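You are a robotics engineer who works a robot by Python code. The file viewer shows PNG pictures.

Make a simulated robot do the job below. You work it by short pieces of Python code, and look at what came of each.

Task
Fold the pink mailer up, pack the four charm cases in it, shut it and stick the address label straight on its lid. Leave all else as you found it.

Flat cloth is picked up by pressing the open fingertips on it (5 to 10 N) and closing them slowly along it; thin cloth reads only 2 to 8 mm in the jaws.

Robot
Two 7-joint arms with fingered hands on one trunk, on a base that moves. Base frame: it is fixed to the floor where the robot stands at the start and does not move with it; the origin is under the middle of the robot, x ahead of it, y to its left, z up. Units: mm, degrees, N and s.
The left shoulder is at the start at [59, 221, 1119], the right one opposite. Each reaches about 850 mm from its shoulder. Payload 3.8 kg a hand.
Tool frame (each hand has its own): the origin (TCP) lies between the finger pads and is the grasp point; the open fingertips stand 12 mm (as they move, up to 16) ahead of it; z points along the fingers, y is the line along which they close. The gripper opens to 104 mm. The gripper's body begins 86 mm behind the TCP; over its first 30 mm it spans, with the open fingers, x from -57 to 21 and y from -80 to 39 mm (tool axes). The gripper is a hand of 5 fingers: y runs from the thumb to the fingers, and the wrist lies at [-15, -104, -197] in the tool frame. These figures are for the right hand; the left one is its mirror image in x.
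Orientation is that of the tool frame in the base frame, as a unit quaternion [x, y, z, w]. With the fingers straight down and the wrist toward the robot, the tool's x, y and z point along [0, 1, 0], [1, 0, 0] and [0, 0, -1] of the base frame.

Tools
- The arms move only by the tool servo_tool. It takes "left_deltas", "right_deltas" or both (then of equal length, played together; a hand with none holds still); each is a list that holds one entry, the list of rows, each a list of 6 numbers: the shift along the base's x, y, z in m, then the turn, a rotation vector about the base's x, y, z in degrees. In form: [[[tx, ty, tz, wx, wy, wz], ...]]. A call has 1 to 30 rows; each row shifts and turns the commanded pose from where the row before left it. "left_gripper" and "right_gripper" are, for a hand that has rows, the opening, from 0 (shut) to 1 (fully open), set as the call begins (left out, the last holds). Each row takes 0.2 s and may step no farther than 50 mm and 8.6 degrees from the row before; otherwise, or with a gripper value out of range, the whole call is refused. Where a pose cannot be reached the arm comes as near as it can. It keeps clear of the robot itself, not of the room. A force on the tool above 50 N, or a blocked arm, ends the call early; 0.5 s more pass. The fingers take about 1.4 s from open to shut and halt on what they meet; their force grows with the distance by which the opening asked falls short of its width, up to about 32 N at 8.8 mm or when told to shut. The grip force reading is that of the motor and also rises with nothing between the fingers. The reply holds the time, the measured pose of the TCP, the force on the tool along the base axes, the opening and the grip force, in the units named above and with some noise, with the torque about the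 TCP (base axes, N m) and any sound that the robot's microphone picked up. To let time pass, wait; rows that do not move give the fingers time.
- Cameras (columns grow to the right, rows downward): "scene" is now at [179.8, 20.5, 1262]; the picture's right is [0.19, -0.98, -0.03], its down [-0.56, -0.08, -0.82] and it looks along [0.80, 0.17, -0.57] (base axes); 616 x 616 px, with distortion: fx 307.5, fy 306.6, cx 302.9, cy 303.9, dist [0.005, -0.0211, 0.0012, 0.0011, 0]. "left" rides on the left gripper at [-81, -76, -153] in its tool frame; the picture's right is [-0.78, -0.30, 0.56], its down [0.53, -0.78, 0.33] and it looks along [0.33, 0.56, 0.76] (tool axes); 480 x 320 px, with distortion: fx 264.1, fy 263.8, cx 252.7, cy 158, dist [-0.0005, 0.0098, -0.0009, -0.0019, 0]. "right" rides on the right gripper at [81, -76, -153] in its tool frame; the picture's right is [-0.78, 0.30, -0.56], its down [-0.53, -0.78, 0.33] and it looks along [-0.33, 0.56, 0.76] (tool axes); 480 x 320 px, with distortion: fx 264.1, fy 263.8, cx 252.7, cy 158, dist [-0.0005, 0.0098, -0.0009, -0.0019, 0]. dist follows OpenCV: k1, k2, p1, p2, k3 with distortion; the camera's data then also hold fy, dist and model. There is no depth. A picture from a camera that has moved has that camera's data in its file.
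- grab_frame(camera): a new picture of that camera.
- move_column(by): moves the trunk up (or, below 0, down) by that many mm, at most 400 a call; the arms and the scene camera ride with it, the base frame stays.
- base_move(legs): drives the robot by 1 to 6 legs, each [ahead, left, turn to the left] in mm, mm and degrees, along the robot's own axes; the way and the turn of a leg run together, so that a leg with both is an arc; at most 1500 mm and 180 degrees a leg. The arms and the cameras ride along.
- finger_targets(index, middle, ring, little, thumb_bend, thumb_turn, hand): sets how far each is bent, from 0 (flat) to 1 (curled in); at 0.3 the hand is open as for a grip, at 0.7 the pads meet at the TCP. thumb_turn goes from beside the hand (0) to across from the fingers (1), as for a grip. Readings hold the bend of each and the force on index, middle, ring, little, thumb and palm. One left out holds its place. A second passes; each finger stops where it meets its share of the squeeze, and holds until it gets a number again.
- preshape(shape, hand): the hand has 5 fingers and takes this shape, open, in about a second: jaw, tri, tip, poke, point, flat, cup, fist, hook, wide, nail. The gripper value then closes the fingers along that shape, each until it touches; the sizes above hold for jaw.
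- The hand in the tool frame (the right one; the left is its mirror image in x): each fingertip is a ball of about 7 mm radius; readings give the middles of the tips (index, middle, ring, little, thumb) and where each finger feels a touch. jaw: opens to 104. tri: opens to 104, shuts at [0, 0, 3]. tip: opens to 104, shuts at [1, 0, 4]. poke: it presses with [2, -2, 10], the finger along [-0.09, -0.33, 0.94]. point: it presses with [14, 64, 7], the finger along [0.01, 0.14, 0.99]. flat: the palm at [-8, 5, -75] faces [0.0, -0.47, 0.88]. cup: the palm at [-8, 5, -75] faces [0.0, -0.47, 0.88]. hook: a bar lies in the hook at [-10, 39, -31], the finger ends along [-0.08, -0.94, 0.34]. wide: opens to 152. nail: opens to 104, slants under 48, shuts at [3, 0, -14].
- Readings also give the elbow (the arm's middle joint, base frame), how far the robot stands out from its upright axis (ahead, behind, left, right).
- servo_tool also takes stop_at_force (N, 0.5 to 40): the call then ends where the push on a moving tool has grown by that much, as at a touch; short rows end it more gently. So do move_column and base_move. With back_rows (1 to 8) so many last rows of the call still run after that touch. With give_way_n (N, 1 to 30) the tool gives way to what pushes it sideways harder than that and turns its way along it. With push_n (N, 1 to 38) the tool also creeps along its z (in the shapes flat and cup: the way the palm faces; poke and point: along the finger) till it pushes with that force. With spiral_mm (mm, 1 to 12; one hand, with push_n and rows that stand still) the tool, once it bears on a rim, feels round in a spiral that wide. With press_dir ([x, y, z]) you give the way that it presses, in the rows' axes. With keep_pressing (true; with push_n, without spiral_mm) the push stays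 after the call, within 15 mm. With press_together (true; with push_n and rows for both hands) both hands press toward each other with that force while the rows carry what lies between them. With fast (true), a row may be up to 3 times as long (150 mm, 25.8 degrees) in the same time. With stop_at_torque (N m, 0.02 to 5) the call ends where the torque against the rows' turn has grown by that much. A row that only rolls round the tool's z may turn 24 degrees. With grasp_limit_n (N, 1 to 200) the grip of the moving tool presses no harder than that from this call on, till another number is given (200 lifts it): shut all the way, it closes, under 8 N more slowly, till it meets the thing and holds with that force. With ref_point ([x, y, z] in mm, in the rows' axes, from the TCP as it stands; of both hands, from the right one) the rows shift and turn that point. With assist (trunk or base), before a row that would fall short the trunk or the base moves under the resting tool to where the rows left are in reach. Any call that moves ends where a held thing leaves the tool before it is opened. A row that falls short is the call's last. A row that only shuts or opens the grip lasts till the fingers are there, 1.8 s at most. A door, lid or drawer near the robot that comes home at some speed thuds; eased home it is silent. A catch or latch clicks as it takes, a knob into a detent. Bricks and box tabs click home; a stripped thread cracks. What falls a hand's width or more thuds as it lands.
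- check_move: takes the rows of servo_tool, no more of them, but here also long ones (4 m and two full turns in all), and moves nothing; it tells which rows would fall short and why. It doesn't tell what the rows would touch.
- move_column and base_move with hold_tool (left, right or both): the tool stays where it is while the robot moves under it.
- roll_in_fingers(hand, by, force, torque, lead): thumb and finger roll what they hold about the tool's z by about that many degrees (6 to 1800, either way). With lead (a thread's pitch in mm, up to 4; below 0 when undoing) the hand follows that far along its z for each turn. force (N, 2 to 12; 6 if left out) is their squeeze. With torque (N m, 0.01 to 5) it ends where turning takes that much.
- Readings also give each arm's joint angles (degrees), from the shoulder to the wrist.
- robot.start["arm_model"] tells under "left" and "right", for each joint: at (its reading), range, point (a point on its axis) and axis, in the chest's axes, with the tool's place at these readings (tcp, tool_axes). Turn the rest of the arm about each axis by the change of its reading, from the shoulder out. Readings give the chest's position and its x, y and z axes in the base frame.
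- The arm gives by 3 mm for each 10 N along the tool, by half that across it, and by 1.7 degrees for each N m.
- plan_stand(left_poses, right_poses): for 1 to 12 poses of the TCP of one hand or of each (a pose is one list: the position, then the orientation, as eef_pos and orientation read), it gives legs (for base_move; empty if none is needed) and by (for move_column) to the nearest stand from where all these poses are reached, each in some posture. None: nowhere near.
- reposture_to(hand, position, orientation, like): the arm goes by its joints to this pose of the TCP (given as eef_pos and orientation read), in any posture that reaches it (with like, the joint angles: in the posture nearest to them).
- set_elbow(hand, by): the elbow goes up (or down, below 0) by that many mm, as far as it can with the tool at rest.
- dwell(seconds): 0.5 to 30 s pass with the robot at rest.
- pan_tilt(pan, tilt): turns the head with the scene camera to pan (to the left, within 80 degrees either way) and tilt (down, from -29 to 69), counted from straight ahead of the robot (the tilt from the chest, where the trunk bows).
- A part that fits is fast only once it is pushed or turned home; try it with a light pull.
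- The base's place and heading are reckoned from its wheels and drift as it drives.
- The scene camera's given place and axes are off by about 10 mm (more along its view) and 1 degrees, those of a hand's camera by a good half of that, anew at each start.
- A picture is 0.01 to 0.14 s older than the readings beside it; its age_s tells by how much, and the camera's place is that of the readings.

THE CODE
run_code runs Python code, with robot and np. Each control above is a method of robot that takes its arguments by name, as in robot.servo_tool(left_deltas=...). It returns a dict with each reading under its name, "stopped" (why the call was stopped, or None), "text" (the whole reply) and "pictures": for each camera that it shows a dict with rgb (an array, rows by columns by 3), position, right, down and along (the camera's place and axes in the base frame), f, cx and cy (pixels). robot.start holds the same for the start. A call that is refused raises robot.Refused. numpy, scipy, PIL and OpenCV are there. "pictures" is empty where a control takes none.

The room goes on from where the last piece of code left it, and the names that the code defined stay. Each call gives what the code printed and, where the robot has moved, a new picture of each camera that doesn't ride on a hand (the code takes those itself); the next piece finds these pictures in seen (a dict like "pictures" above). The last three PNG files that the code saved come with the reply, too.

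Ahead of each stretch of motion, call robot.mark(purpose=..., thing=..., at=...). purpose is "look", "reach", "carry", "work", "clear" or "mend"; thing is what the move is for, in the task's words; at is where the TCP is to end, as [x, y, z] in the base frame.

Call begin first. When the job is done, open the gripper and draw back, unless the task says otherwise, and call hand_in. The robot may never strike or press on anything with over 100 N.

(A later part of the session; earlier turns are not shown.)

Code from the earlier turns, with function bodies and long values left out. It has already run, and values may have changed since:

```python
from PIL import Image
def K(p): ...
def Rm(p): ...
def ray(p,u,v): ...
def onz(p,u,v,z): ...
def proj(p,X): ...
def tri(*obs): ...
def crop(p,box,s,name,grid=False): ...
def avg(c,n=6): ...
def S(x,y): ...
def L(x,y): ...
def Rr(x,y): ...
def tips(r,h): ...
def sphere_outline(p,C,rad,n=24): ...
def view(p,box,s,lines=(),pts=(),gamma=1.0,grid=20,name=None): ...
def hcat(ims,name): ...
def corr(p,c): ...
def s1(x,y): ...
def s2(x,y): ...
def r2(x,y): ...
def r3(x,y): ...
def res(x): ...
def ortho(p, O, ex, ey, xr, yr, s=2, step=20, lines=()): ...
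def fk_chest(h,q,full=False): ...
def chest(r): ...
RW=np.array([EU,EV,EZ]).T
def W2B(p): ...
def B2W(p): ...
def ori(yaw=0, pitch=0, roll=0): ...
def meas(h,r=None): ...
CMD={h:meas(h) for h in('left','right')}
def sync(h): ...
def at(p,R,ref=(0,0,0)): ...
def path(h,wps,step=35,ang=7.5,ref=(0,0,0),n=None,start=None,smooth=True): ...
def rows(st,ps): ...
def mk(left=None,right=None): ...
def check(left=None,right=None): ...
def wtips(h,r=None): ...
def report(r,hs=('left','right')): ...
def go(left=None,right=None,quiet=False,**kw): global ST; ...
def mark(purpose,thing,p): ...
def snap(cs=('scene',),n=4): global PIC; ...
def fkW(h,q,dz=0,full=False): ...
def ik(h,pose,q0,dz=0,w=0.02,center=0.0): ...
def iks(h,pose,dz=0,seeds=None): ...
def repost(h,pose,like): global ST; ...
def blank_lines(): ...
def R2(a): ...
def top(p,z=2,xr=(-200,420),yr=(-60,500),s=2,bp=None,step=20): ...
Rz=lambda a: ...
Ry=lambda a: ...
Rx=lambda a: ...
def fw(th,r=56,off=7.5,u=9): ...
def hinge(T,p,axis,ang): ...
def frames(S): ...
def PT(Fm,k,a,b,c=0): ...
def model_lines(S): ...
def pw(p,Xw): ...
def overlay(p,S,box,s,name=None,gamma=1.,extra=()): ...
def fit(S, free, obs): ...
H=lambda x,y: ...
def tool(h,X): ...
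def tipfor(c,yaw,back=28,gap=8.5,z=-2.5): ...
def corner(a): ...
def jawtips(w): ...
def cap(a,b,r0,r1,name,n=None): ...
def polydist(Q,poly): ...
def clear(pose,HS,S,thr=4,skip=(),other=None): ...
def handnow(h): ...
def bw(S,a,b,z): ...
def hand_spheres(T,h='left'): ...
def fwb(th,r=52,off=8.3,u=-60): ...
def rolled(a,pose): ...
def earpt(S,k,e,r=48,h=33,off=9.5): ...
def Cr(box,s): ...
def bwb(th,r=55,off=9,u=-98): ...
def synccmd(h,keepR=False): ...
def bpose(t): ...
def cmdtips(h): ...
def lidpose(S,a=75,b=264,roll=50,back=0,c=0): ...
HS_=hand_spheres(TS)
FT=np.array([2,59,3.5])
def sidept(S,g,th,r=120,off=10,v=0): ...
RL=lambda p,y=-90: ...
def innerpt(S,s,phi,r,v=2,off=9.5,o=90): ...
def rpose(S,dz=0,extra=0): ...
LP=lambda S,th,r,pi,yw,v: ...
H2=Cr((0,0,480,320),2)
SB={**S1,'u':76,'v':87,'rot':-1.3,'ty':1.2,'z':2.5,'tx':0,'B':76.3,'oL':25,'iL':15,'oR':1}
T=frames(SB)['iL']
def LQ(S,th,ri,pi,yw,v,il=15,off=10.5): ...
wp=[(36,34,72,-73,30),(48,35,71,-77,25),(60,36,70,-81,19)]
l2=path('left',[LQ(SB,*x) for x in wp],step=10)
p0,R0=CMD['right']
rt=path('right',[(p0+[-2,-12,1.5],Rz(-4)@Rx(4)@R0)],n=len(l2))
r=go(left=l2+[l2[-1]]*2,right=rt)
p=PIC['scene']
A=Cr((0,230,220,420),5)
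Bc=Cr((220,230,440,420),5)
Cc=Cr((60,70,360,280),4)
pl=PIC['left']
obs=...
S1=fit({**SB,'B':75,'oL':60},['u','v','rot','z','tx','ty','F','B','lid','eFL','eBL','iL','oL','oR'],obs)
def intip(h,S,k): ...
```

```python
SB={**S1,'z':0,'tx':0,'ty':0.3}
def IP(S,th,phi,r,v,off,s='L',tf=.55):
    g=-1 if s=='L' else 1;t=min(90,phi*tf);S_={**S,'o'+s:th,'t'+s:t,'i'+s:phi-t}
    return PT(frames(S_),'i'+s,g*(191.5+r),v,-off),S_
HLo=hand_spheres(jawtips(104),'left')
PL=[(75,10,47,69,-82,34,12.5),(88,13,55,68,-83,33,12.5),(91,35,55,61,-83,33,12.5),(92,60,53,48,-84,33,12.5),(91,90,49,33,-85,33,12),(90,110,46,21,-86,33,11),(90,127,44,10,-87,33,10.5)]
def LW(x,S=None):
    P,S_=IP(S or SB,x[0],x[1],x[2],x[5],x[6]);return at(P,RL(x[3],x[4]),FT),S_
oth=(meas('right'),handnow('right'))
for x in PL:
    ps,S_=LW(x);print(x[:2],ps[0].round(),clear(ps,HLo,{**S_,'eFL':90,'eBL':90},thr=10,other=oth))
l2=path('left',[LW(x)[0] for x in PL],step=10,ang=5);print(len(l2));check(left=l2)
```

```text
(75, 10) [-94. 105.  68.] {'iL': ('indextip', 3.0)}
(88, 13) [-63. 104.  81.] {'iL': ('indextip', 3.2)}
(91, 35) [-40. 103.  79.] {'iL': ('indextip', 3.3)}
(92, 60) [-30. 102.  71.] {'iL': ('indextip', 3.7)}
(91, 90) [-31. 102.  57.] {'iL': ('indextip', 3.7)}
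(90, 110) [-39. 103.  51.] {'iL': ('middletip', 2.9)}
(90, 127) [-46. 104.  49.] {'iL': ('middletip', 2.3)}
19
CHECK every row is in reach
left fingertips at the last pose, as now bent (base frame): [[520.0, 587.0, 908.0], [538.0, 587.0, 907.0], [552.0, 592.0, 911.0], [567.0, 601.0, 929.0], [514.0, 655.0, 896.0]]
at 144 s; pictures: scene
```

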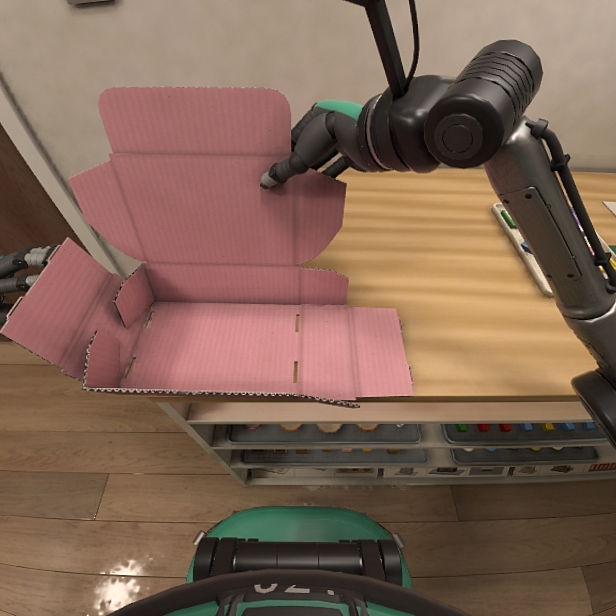

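```python
mark('work','pink mailer: left side wall',LW(PL[-1])[0][0])
l2=path('left',[LW(x)[0] for x in PL[:4]],step=10,ang=5)
r=go(left=l2+[l2[-1]]*2,left_gripper=1)
print(np.array(r['right_mean force'])@RW,np.array(r['left_mean force'])@RW)
snap(('scene','left','right'))
S1={**LW(PL[3])[1],'eFL':90,'eBL':90}
overlay(PIC['scene'],S1,(20,200,300,420),4,'a.png')
overlay(PIC['left'],S1,(0,0,480,320),2,'b.png')
overlay(PIC['right'],S1,(0,0,480,320),2,'c.png')
```

```text
t 147.2 stopped: None
  > left_mean force: [-0.74, 1.33, 1.45]
  > left_touch: [-, [7.0, 62.6, 12.0], -, -, -]
  > right_mean force: [0.48, -0.89, 0.4]
  > right_touch: [[8.0, -1.0, 4.7], [-11.1, -2.6, 0.7], [-25.6, -5.6, 0.0], -, [0.0, -4.3, 3.4]]
  > left joints allow a turn about the tool's z of: [120.0, -260.0]
left W [-29.5 100.8  72.9] err [ 0.  -1.6  1.8] [-0.2 -0.1 -0.3] F [-0.9 -1.2  2.1] w 101.3 ff [0.0, 2.0, 0.0, 0.0, 0.0, 0.1] q [  6  46  11 105 131 -83 -76]
[0.94440922 0.36137408 0.4       ] [-1.41423139 -0.56253852  1.45      ]
at 147 s; pictures: scene, a.png, b.png, c.png
```

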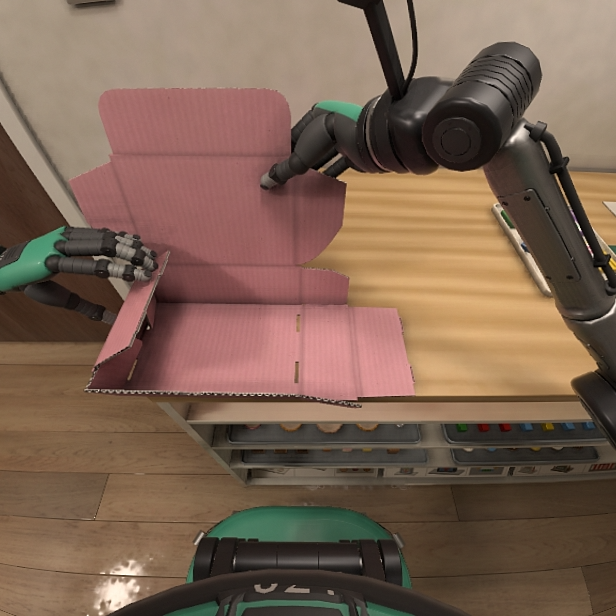

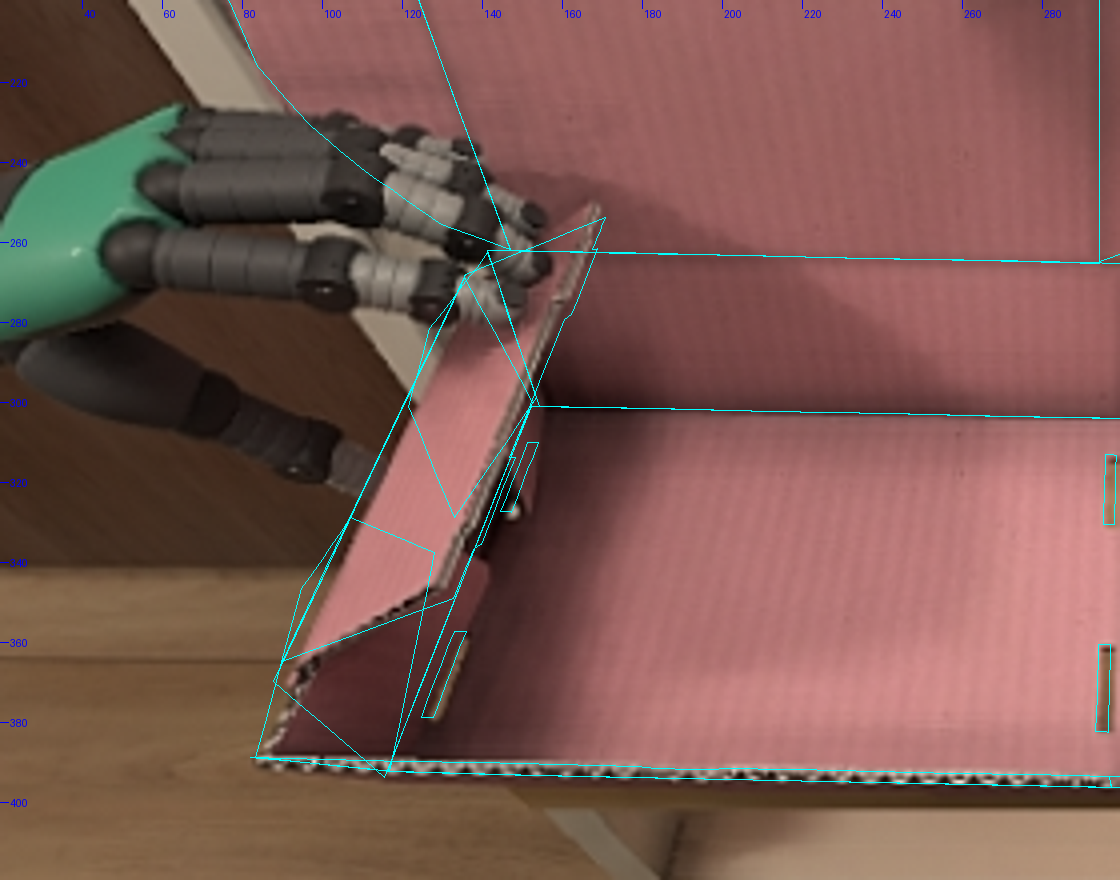

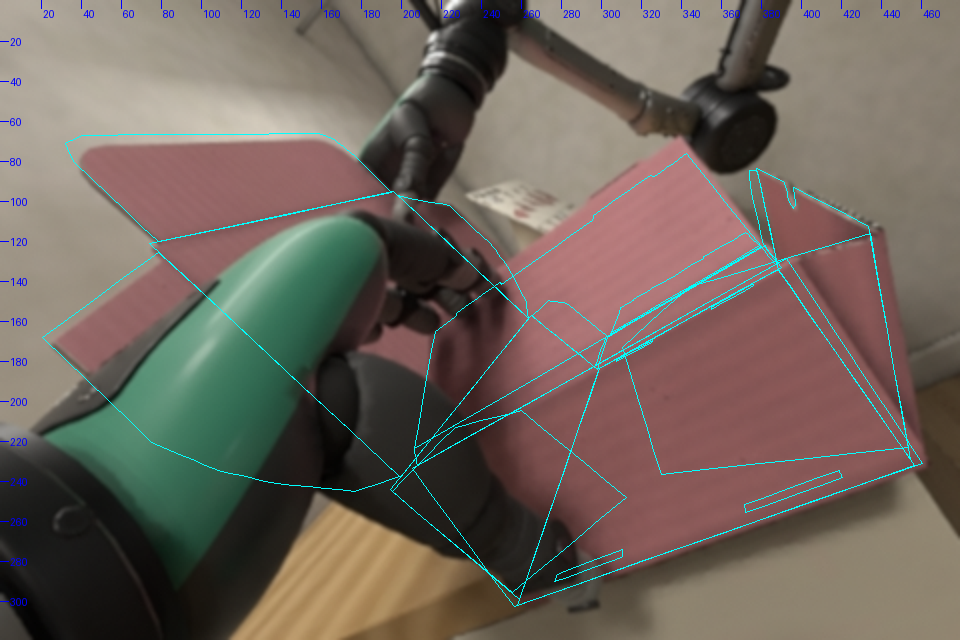

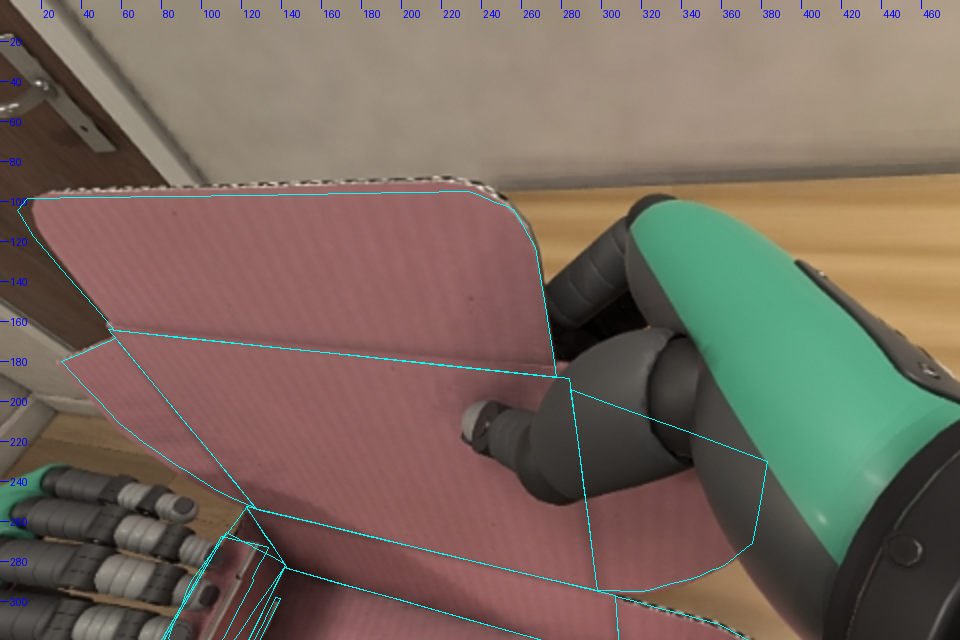

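```python
view(PIC['scene'],(70,240,190,400),7,name='a.png',gamma=.6)
view(PIC['left'],(240,50,480,320),4,name='b.png',gamma=.7)
```

```text
at 147 s; pictures: a.png, b.png
```

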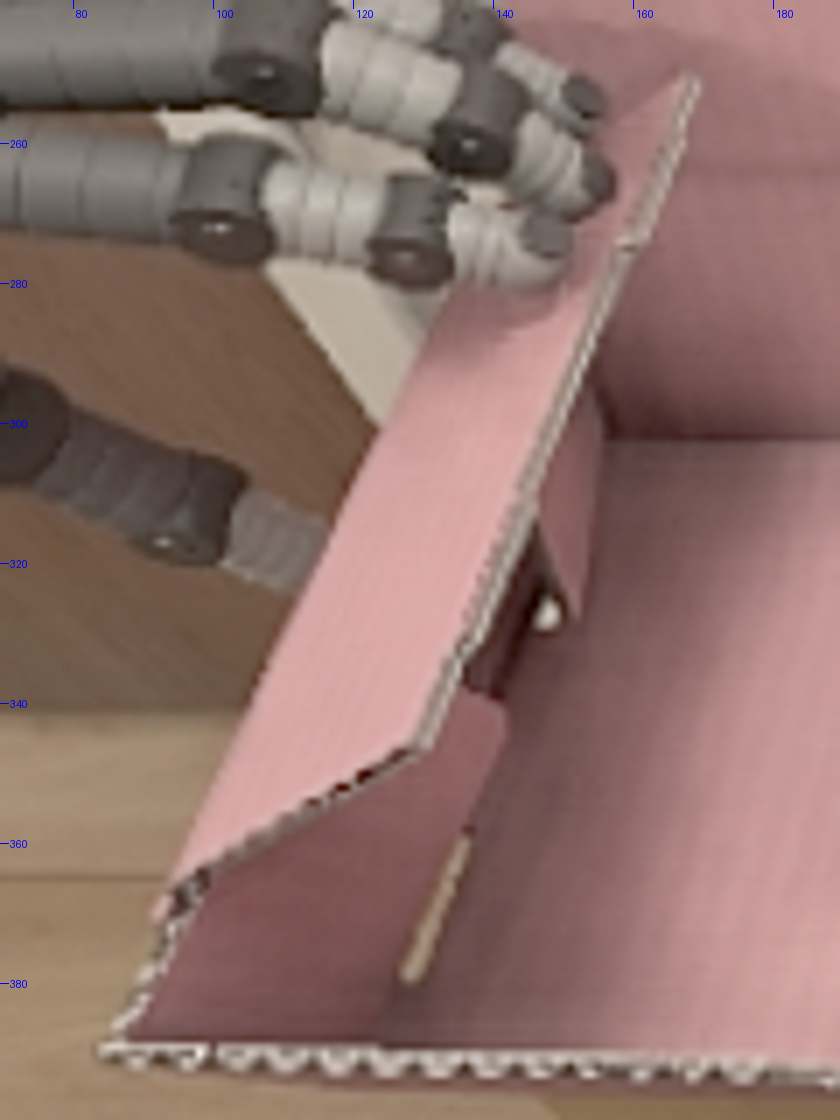

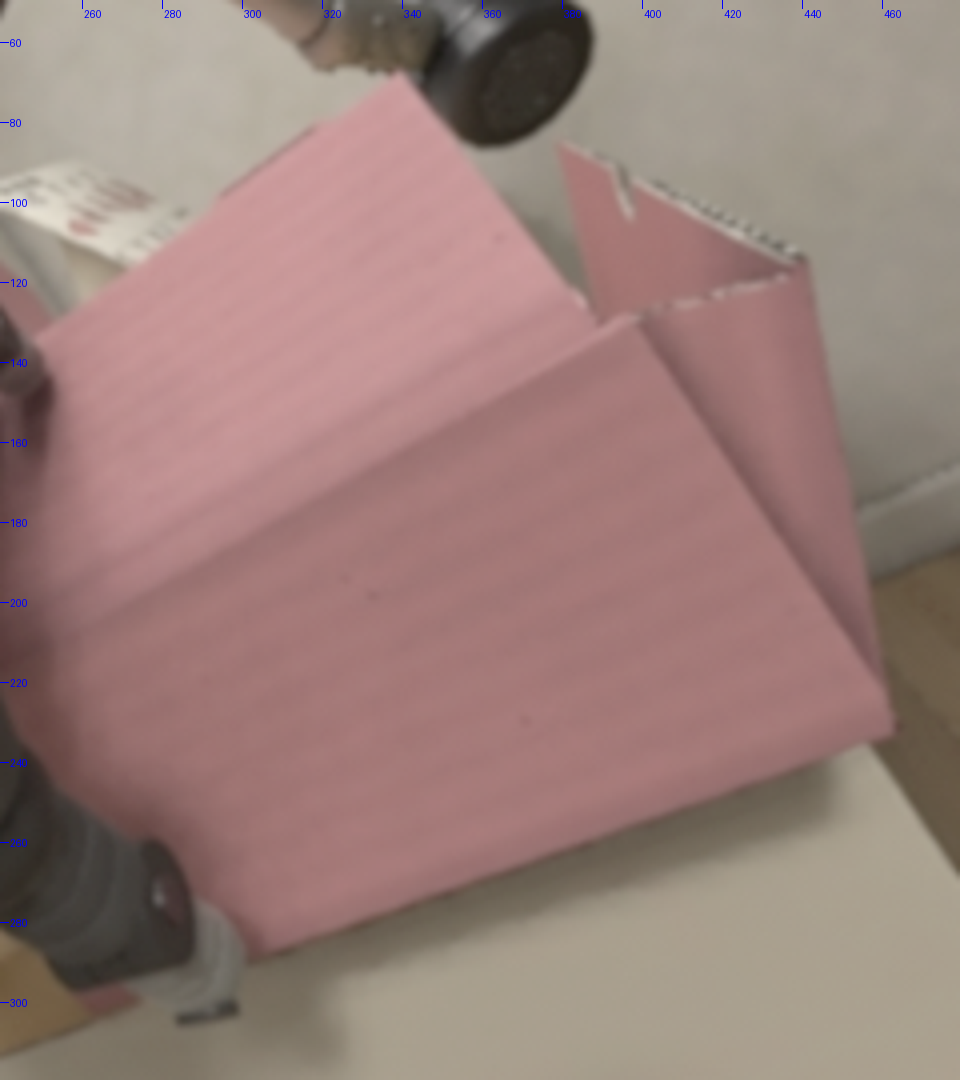

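```python
p=PIC['scene'];A=Cr((70,240,190,400),7);pl=PIC['left'];L4=Cr((240,50,480,320),4);Q=Cr((20,200,300,420),4)
obs=[(p,'floor',-109,-55,*A(409,984)),(p,'floor',109,55,*Q(1113,455)),(p,'floor',109,-55,*Q(1106,726)),
(p,'iL',-257.5,68,*A(692,72)),(p,'iL',-257.5,-68,*A(421,750)),(p,'oL',-185,-75,*A(154,921)),
(p,'F',-112.5,-142.5,*A(105,1052)),(p,'eFL',-182,-77,*A(505,710)),(p,'eBL',-182,77,*A(580,622)),
(pl,'iL',-257.5,-68,*L4(402,72)),(pl,'oL',-185,-75,*L4(630,316)),(pl,'F',-112.5,-142.5,*L4(803,258)),(pl,'oL',-115.5,-75,*L4(893,730)),(pl,'iL',-191.5,-71.5,*L4(580,300)),(pl,'F',112.5,-142.5,*L4(562,145))]
S1=fit({**S1},['u','v','rot','F','eFL','eBL','iL','tL','oL'],obs)
print(intip('left',S1,'iL'));print(intip('left',S1,'floor'))
overlay(PIC['scene'],S1,(70,240,190,400),7,'a.png',gamma=.6)
overlay(PIC['left'],S1,(240,50,480,320),4,'b.png',gamma=.7)
Fm=frames(S1);T=Fm['floor']
for k,g in(('eFL',-1),('eBL',1)):
    print(k,[((PT(Fm,k,a,g*b)-T[:3,3])@T[:3,:3]).round(1) for a,b in((-182,77),(-182,124),(-158,138))])
print([((PT(Fm,k,a,0)-T[:3,3])@T[:3,:3]).round(1) for k,a in(('oL',-185),('iL',-191.5),('iL',-257.5))])
```

```text
rms 1.43 {'u': 79.4, 'v': 73.6, 'rot': -0.5, 'F': 70.7, 'eFL': 106.3, 'eBL': 110.8, 'iL': -19.6, 'tL': 66.9, 'oL': 94.5}
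[[-244.7   24.2  -11.8]
 [-245.8   41.6  -10.3]
 [-242.5   57.2  -15.5]
 [-236.3   70.3  -34. ]
 [-128.6   22.     9.1]]
[[ -69.3   24.2  113.6]
 [ -67.5   41.6  113. ]
 [ -73.3   57.2  115. ]
 [ -89.6   70.3  125.8]
 [-147.7   22.    25.4]]
eFL [array([-93. , -11.4,  25.8]), array([-93. , -26.9,  70.2]), array([-99.7, -53.3,  75.8])]
eBL [array([-87.8,  11.6,  21.6]), array([-87.8,  24.5,  66.8]), array([-96.3,  49.9,  74.2])]
[array([-110. ,    0. ,   69.3]), array([-103.9,   -0. ,   71.4]), array([-52. ,  -0. , 112.1])]
at 147 s; pictures: a.png, b.png
```

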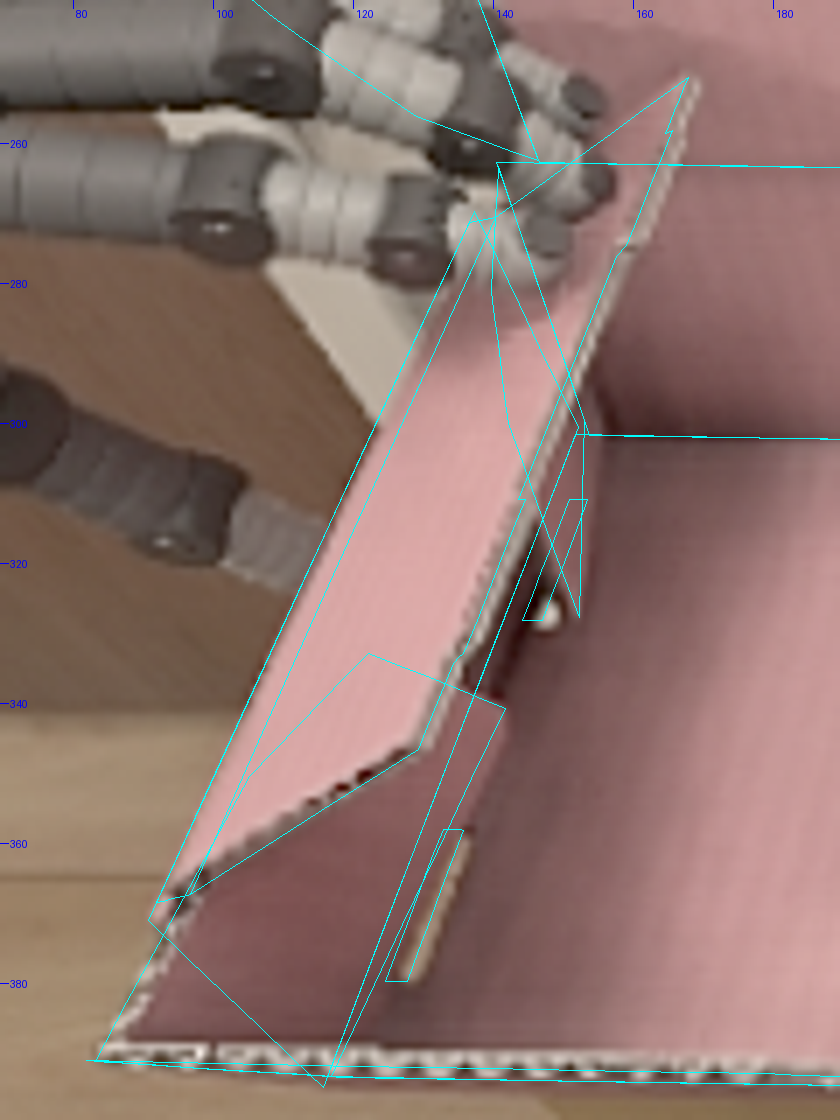

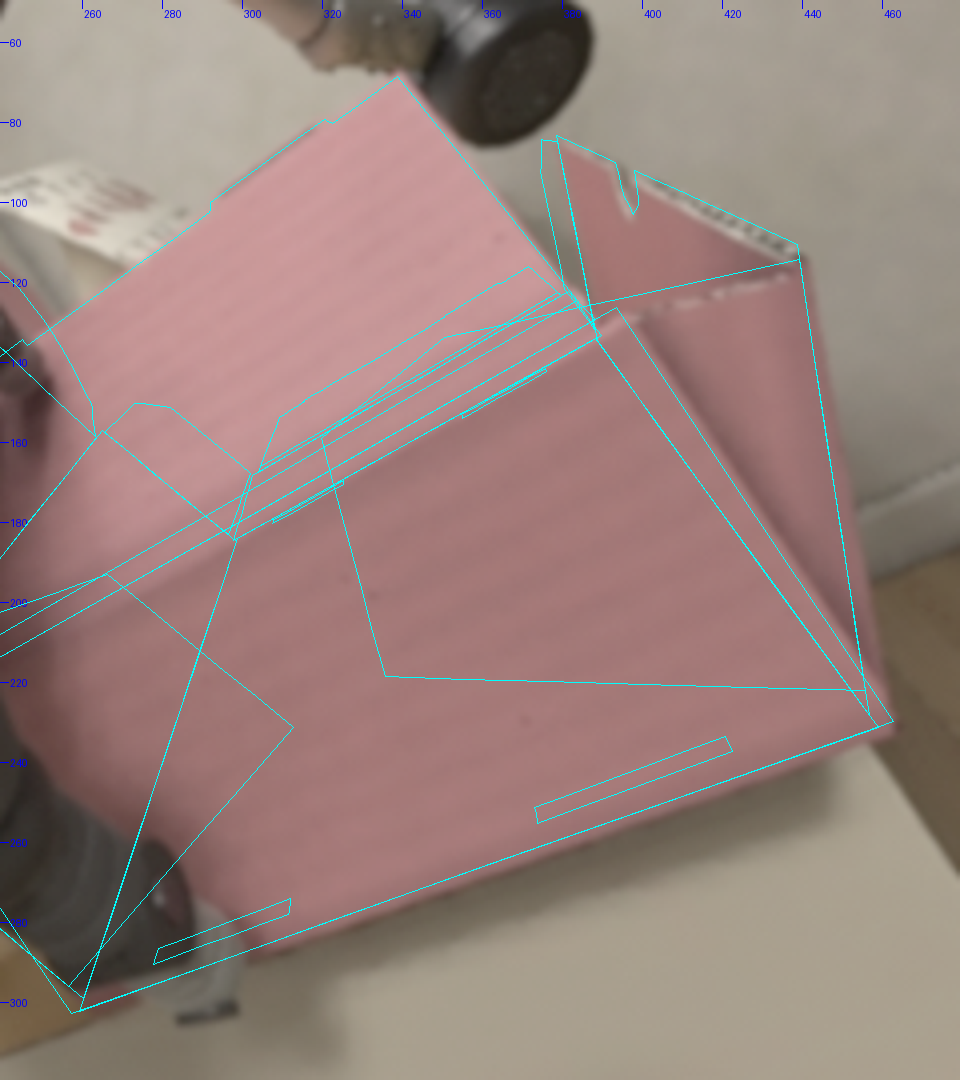

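```python
SB={**SB,'u':80.5,'v':73.6,'rot':-.6,'F':71}
PL=[(90,66,52,42,-84,33,11),(86,86,49,33,-85,33,11),(84,106,46,23,-86,33,10.5),(84,125,44,11,-87,33,10)]
for x in PL:
    ps,S_=LW(x);print(x[:2],ps[0].round(),(ps[0]+ps[1]@FT).round(),clear(ps,HLo,{**S_,'eFL':90,'eBL':90},thr=10,other=oth))
print((CMD['left'][0]+CMD['left'][1]@FT).round())
l2=path('left',[LW(x)[0] for x in PL[:3]],step=8,ang=4)
r=go(left=l2+[l2[-1]]*2)
print(np.array(r['right_mean force'])@RW,np.array(r['left_mean force'])@RW)
snap(('scene','left','right'))
S1={**LW(PL[2])[1],'eFL':90,'eBL':90}
overlay(PIC['scene'],S1,(20,200,300,420),4,'a.png',gamma=.7)
overlay(PIC['left'],S1,(0,0,480,320),2,'b.png')
view(PIC['scene'],(70,240,190,400),7,name='c.png',gamma=.6)
```

```text
(90, 66) [-33. 101.  71.] [ 13. 107. 108.] {'iL': ('indextip', 2.3)}
(86, 86) [-39. 101.  64.] [ 12. 107.  94.] {'iL': ('indextip', 2.6)}
(84, 106) [-45. 102.  57.] [ 11. 107.  77.] {'iL': ('indextip', 2.3)}
(84, 125) [-51. 103.  54.] [  8. 107.  61.] {'iL': ('middletip', 1.9)}
[ 12. 108. 113.]
t 149.6 stopped: None
  > left_mean force: [0.75, -2.26, 8.32]
  > left_touch: [[-6.8, 56.0, 7.6], [10.6, 62.6, 11.3], -, -, -]
  > right_mean force: [0.06, 0.08, 0.07]
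  > right_touch: [[7.6, -1.7, 3.3], [-9.9, -2.8, 0.6], [-26.6, -6.0, -1.5], -, [-0.4, -4.8, 2.2]]
  > left joints allow a turn about the tool's z of: [130.0, -100.0]
left W [-43.  101.9  63.2] err [ 1.7 -0.1  5.7] [ 0.1 -0.5  0.1] F [2.5 1.  8.8] w 96.8 ff [1.2, 7.9, 0.0, 0.0, 0.0, 0.1] q [ 11  60   5 111 120 -81 -66]
[-0.07160596  0.06980392  0.07      ] [2.33777352 0.45267532 8.32      ]
at 151 s; pictures: scene, a.png, b.png, c.png
```

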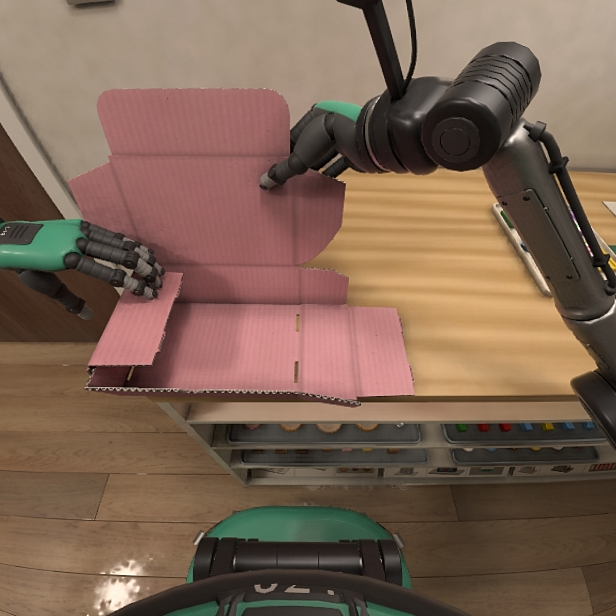

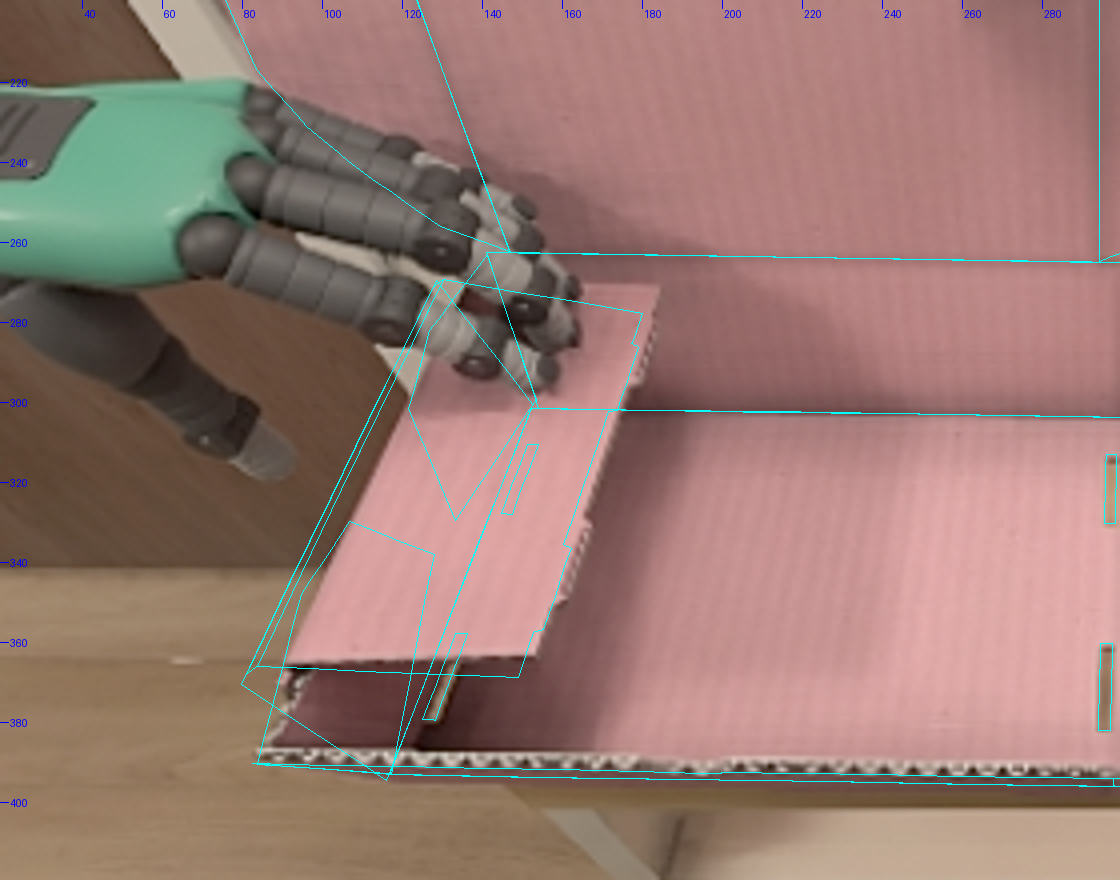

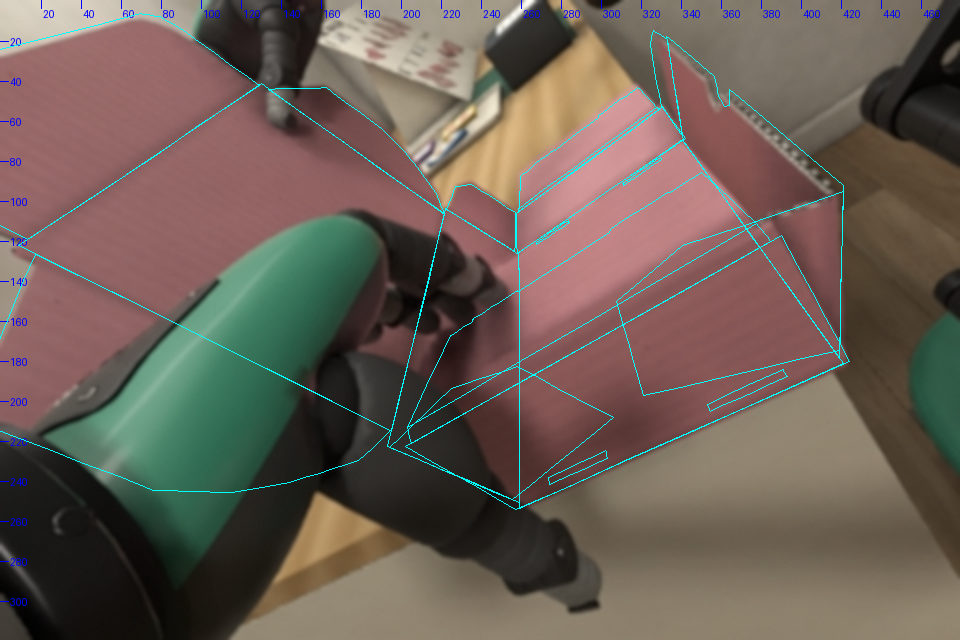

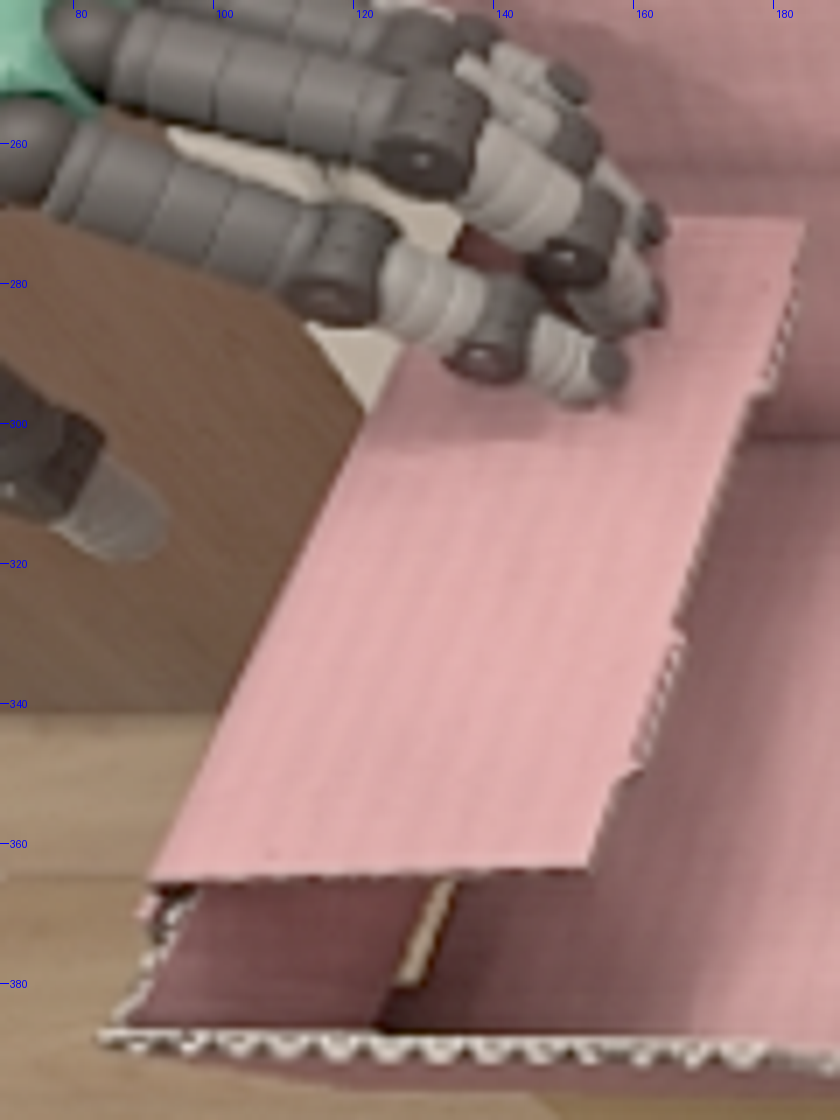

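```python
SB={**SB,'B':74.5,'lid':4}
def about(pose,P0,R,d=(0,0,0)): return (P0+R@(pose[0]-P0)+np.array(d,float),R@pose[1])
hp=PT(frames(SB),'floor',70,73)
ax=lambda a:Rz(SB['rot'])@Rx(a)@Rz(-SB['rot'])
rt=path('right',[about(CMD['right'],hp,ax(5),(0,0,-.3)),about(CMD['right'],hp,ax(10),(0,0,-.8))],step=7)
def LW(x,S=None):
    P,S_=IP(S or SB,x[0],x[1],x[2],x[5],x[6]);return at(P,ori(x[4]+SB['rot'],x[3],x[7] if len(x)>7 else 0),FT),S_
x=(85,108,45,21,-85,33,11.5,8)
ps,S_=LW(x);print(clear(ps,HLo,{**S_,'B':85,'lid':2,'eFL':90,'eBL':90},thr=10,other=(rt[-1],handnow('right'))))
l2=path('left',[ps],n=len(rt));print(len(rt),rt[-1][0]-CMD['right'][0]);check(left=l2,right=rt)
r=go(left=l2+[l2[-1]]*2,right=rt)
print(np.array(r['right_mean force'])@RW,np.array(r['left_mean force'])@RW)
snap(('scene','left','right'))
S1={**S_,'B':85,'lid':2,'eFL':90,'eBL':90}
overlay(PIC['scene'],S1,(20,200,300,420),4,'a.png',gamma=.7)
overlay(PIC['left'],S1,(0,0,480,320),2,'b.png')
view(PIC['scene'],(70,240,190,400),7,name='c.png',gamma=.6)
```

```text
{'lid': ('littletip', 2.9), 'iL': ('indextip', 2.3), 'dL': ('little', 6.5)}
5 [ -0.34468621 -32.91390542   4.51519689]
CHECK every row is in reach
left fingertips at the last pose, as now bent (base frame): [[518.0, 594.0, 923.0], [535.0, 594.0, 927.0], [551.0, 596.0, 934.0], [562.0, 607.0, 953.0], [508.0, 699.0, 887.0]]
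right fingertips at the last pose, as now bent (base frame): [[600.0, 462.0, 1046.0], [602.0, 449.0, 1033.0], [604.0, 436.0, 1021.0], [606.0, 417.0, 1018.0], [589.0, 456.0, 1039.0]]
t 152.6 stopped: None
  > left_mean force: [-0.7, -0.1, 10.15]
  > left_touch: [[-5.9, 53.0, 8.7], -, -, -, -]
  > right_mean force: [-0.08, 0.71, -1.96]
  > right_touch: [[7.3, -0.8, 3.4], [-8.8, -3.6, 1.8], [-27.5, -4.7, -0.8], -, [-0.1, -5.5, 3.4]]
  > left joints allow a turn about the tool's z of: [130.0, -70.0]
  > right joints allow a turn about the tool's z of: [90.0, -50.0]
left W [-45.5 101.9  64.6] err [-0.7 -1.6  6.6] [-0.1 -0.9 -0.1] F [ 0.4 -0.2 10.3] w 101.1 ff [10.4, 0.0, 0.0, 0.1, 0.0, 0.0] q [  4  60  12 116 116 -78 -70]
right W [156.9 157.9 193.8] err [ 0.  -1.8  2.7] [0.3 0.  0.3] F [-1.6  0.1 -1.9] w 0.0 ff [13.4, 3.9, 2.1, 0.0, 19.3, 0.0] q [ 48  32 -37 136  32 -72  84]
[-0.71439017  0.01211118 -1.96      ] [ 9.01019863e-03 -7.07049373e-01  1.01500000e+01]
at 153 s; pictures: scene, a.png, b.png, c.png
```

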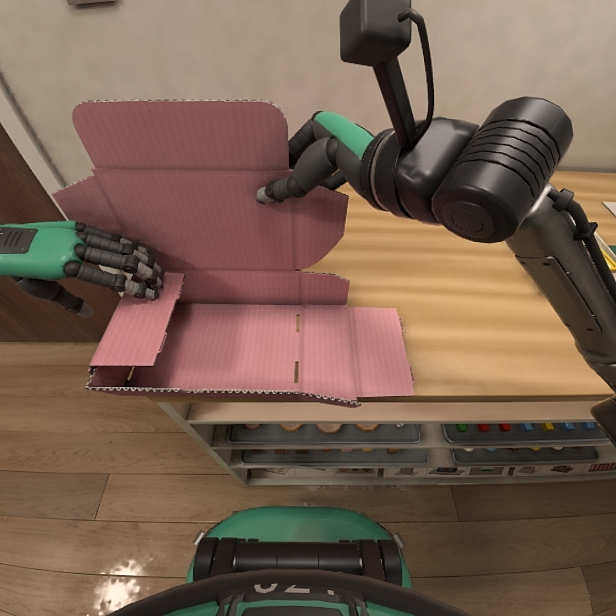

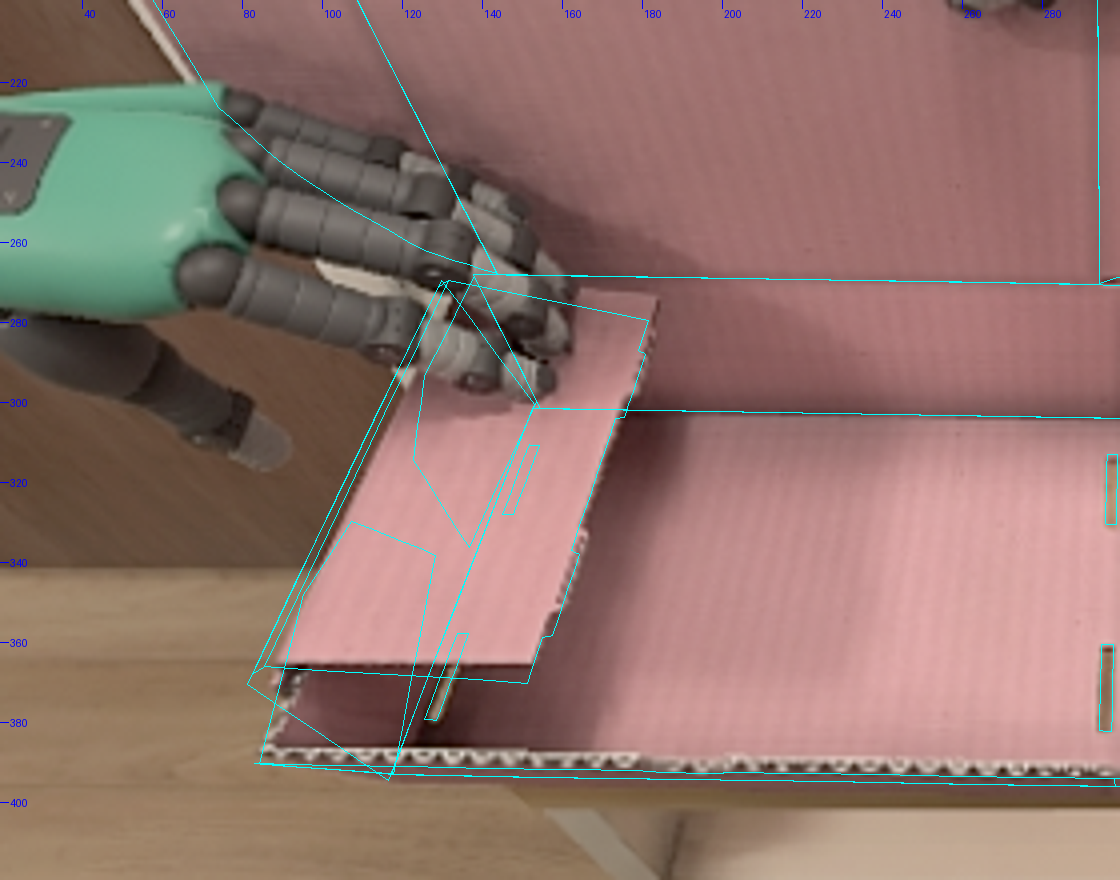

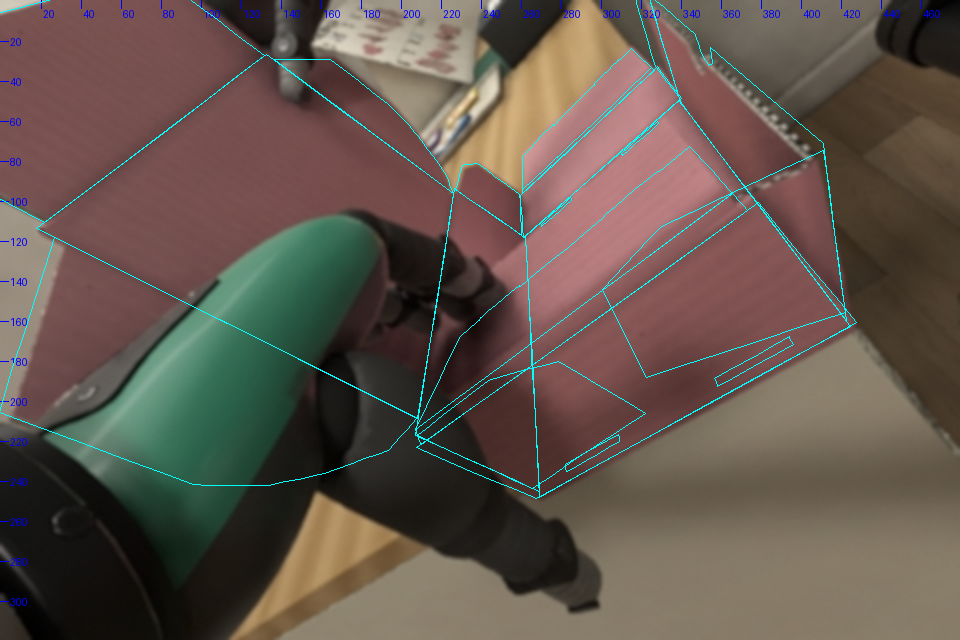

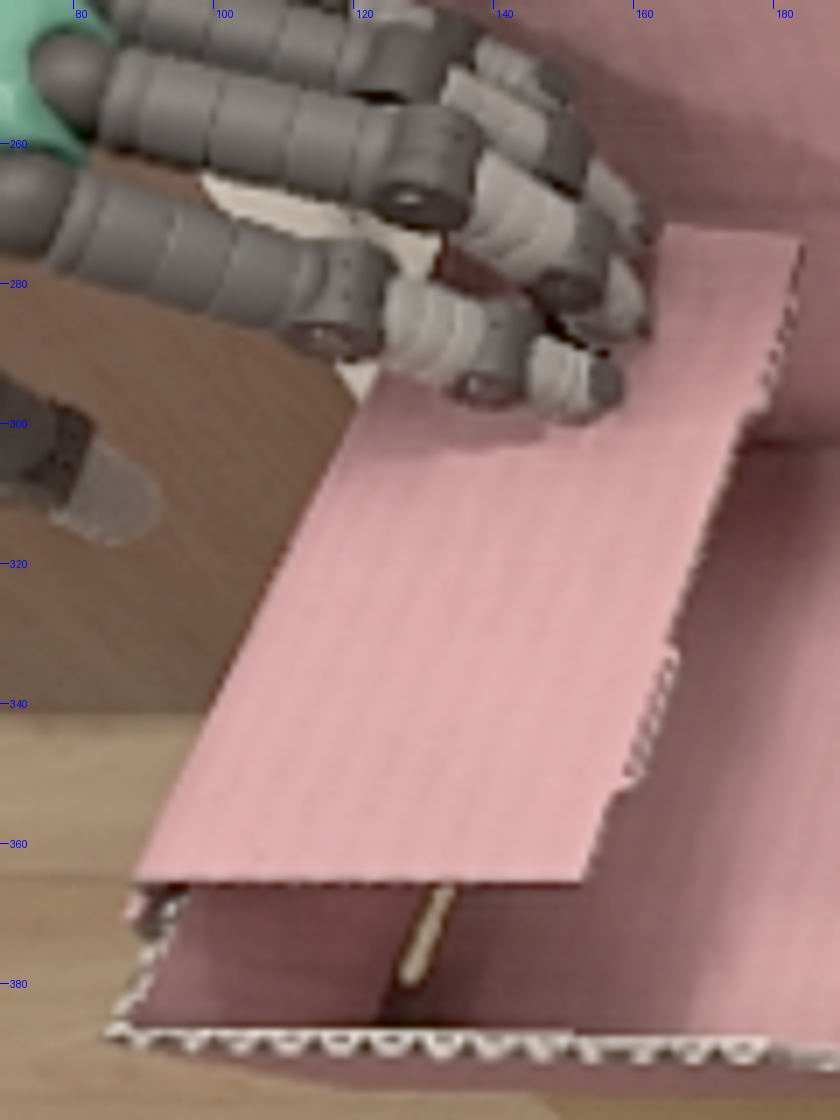

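```python
old=PIC
r=robot.dwell(seconds=5);ST=r;report(r)
snap(('scene','left'))
def pair(a,b,box,s,gamma=.7,name='a.png'):
    i1=view(a,box,s,gamma=gamma);i2=view(b,box,s,gamma=gamma);im=Image.new('RGB',(i1.width*2,i1.height));im.paste(i1,(0,0));im.paste(i2,(i1.width,0));im.save(name)
pair(old['scene'],PIC['scene'],(75,345,165,400),8)
pair(old['left'],PIC['left'],(330,20,450,180),6,name='b.png')
```

```text
t 157.6 stopped: None
  > left_mean force: [-0.06, -0.42, 9.99]
  > left_touch: [[-7.8, 53.5, 7.0], -, -, -, -]
  > right_mean force: [0.07, 0.63, -1.79]
  > right_touch: [[7.5, -1.0, 4.0], [-9.3, -2.6, 2.0], [-27.7, -5.2, -1.2], -, [0.9, -4.5, 3.1]]
left W [-45.6 102.3  64.4] err [-0.8 -1.3  6.4] [-0.4 -0.8 -0. ] F [ 0.9 -0.3  9.9] w 101.0 ff [9.8, 0.0, 0.1, 0.0, 0.0, 0.0] q [  4  60  12 116 116 -77 -70]
right W [157.  158.  193.9] err [ 0.1 -1.7  2.8] [ 0.1 -0.1  0.1] F [-0.8  0.5 -1.2] w 0.0 ff [13.5, 4.4, 1.8, 0.0, 19.6, 0.0] q [ 48  32 -37 136  32 -72  84]
at 158 s; pictures: scene, a.png, b.png
```

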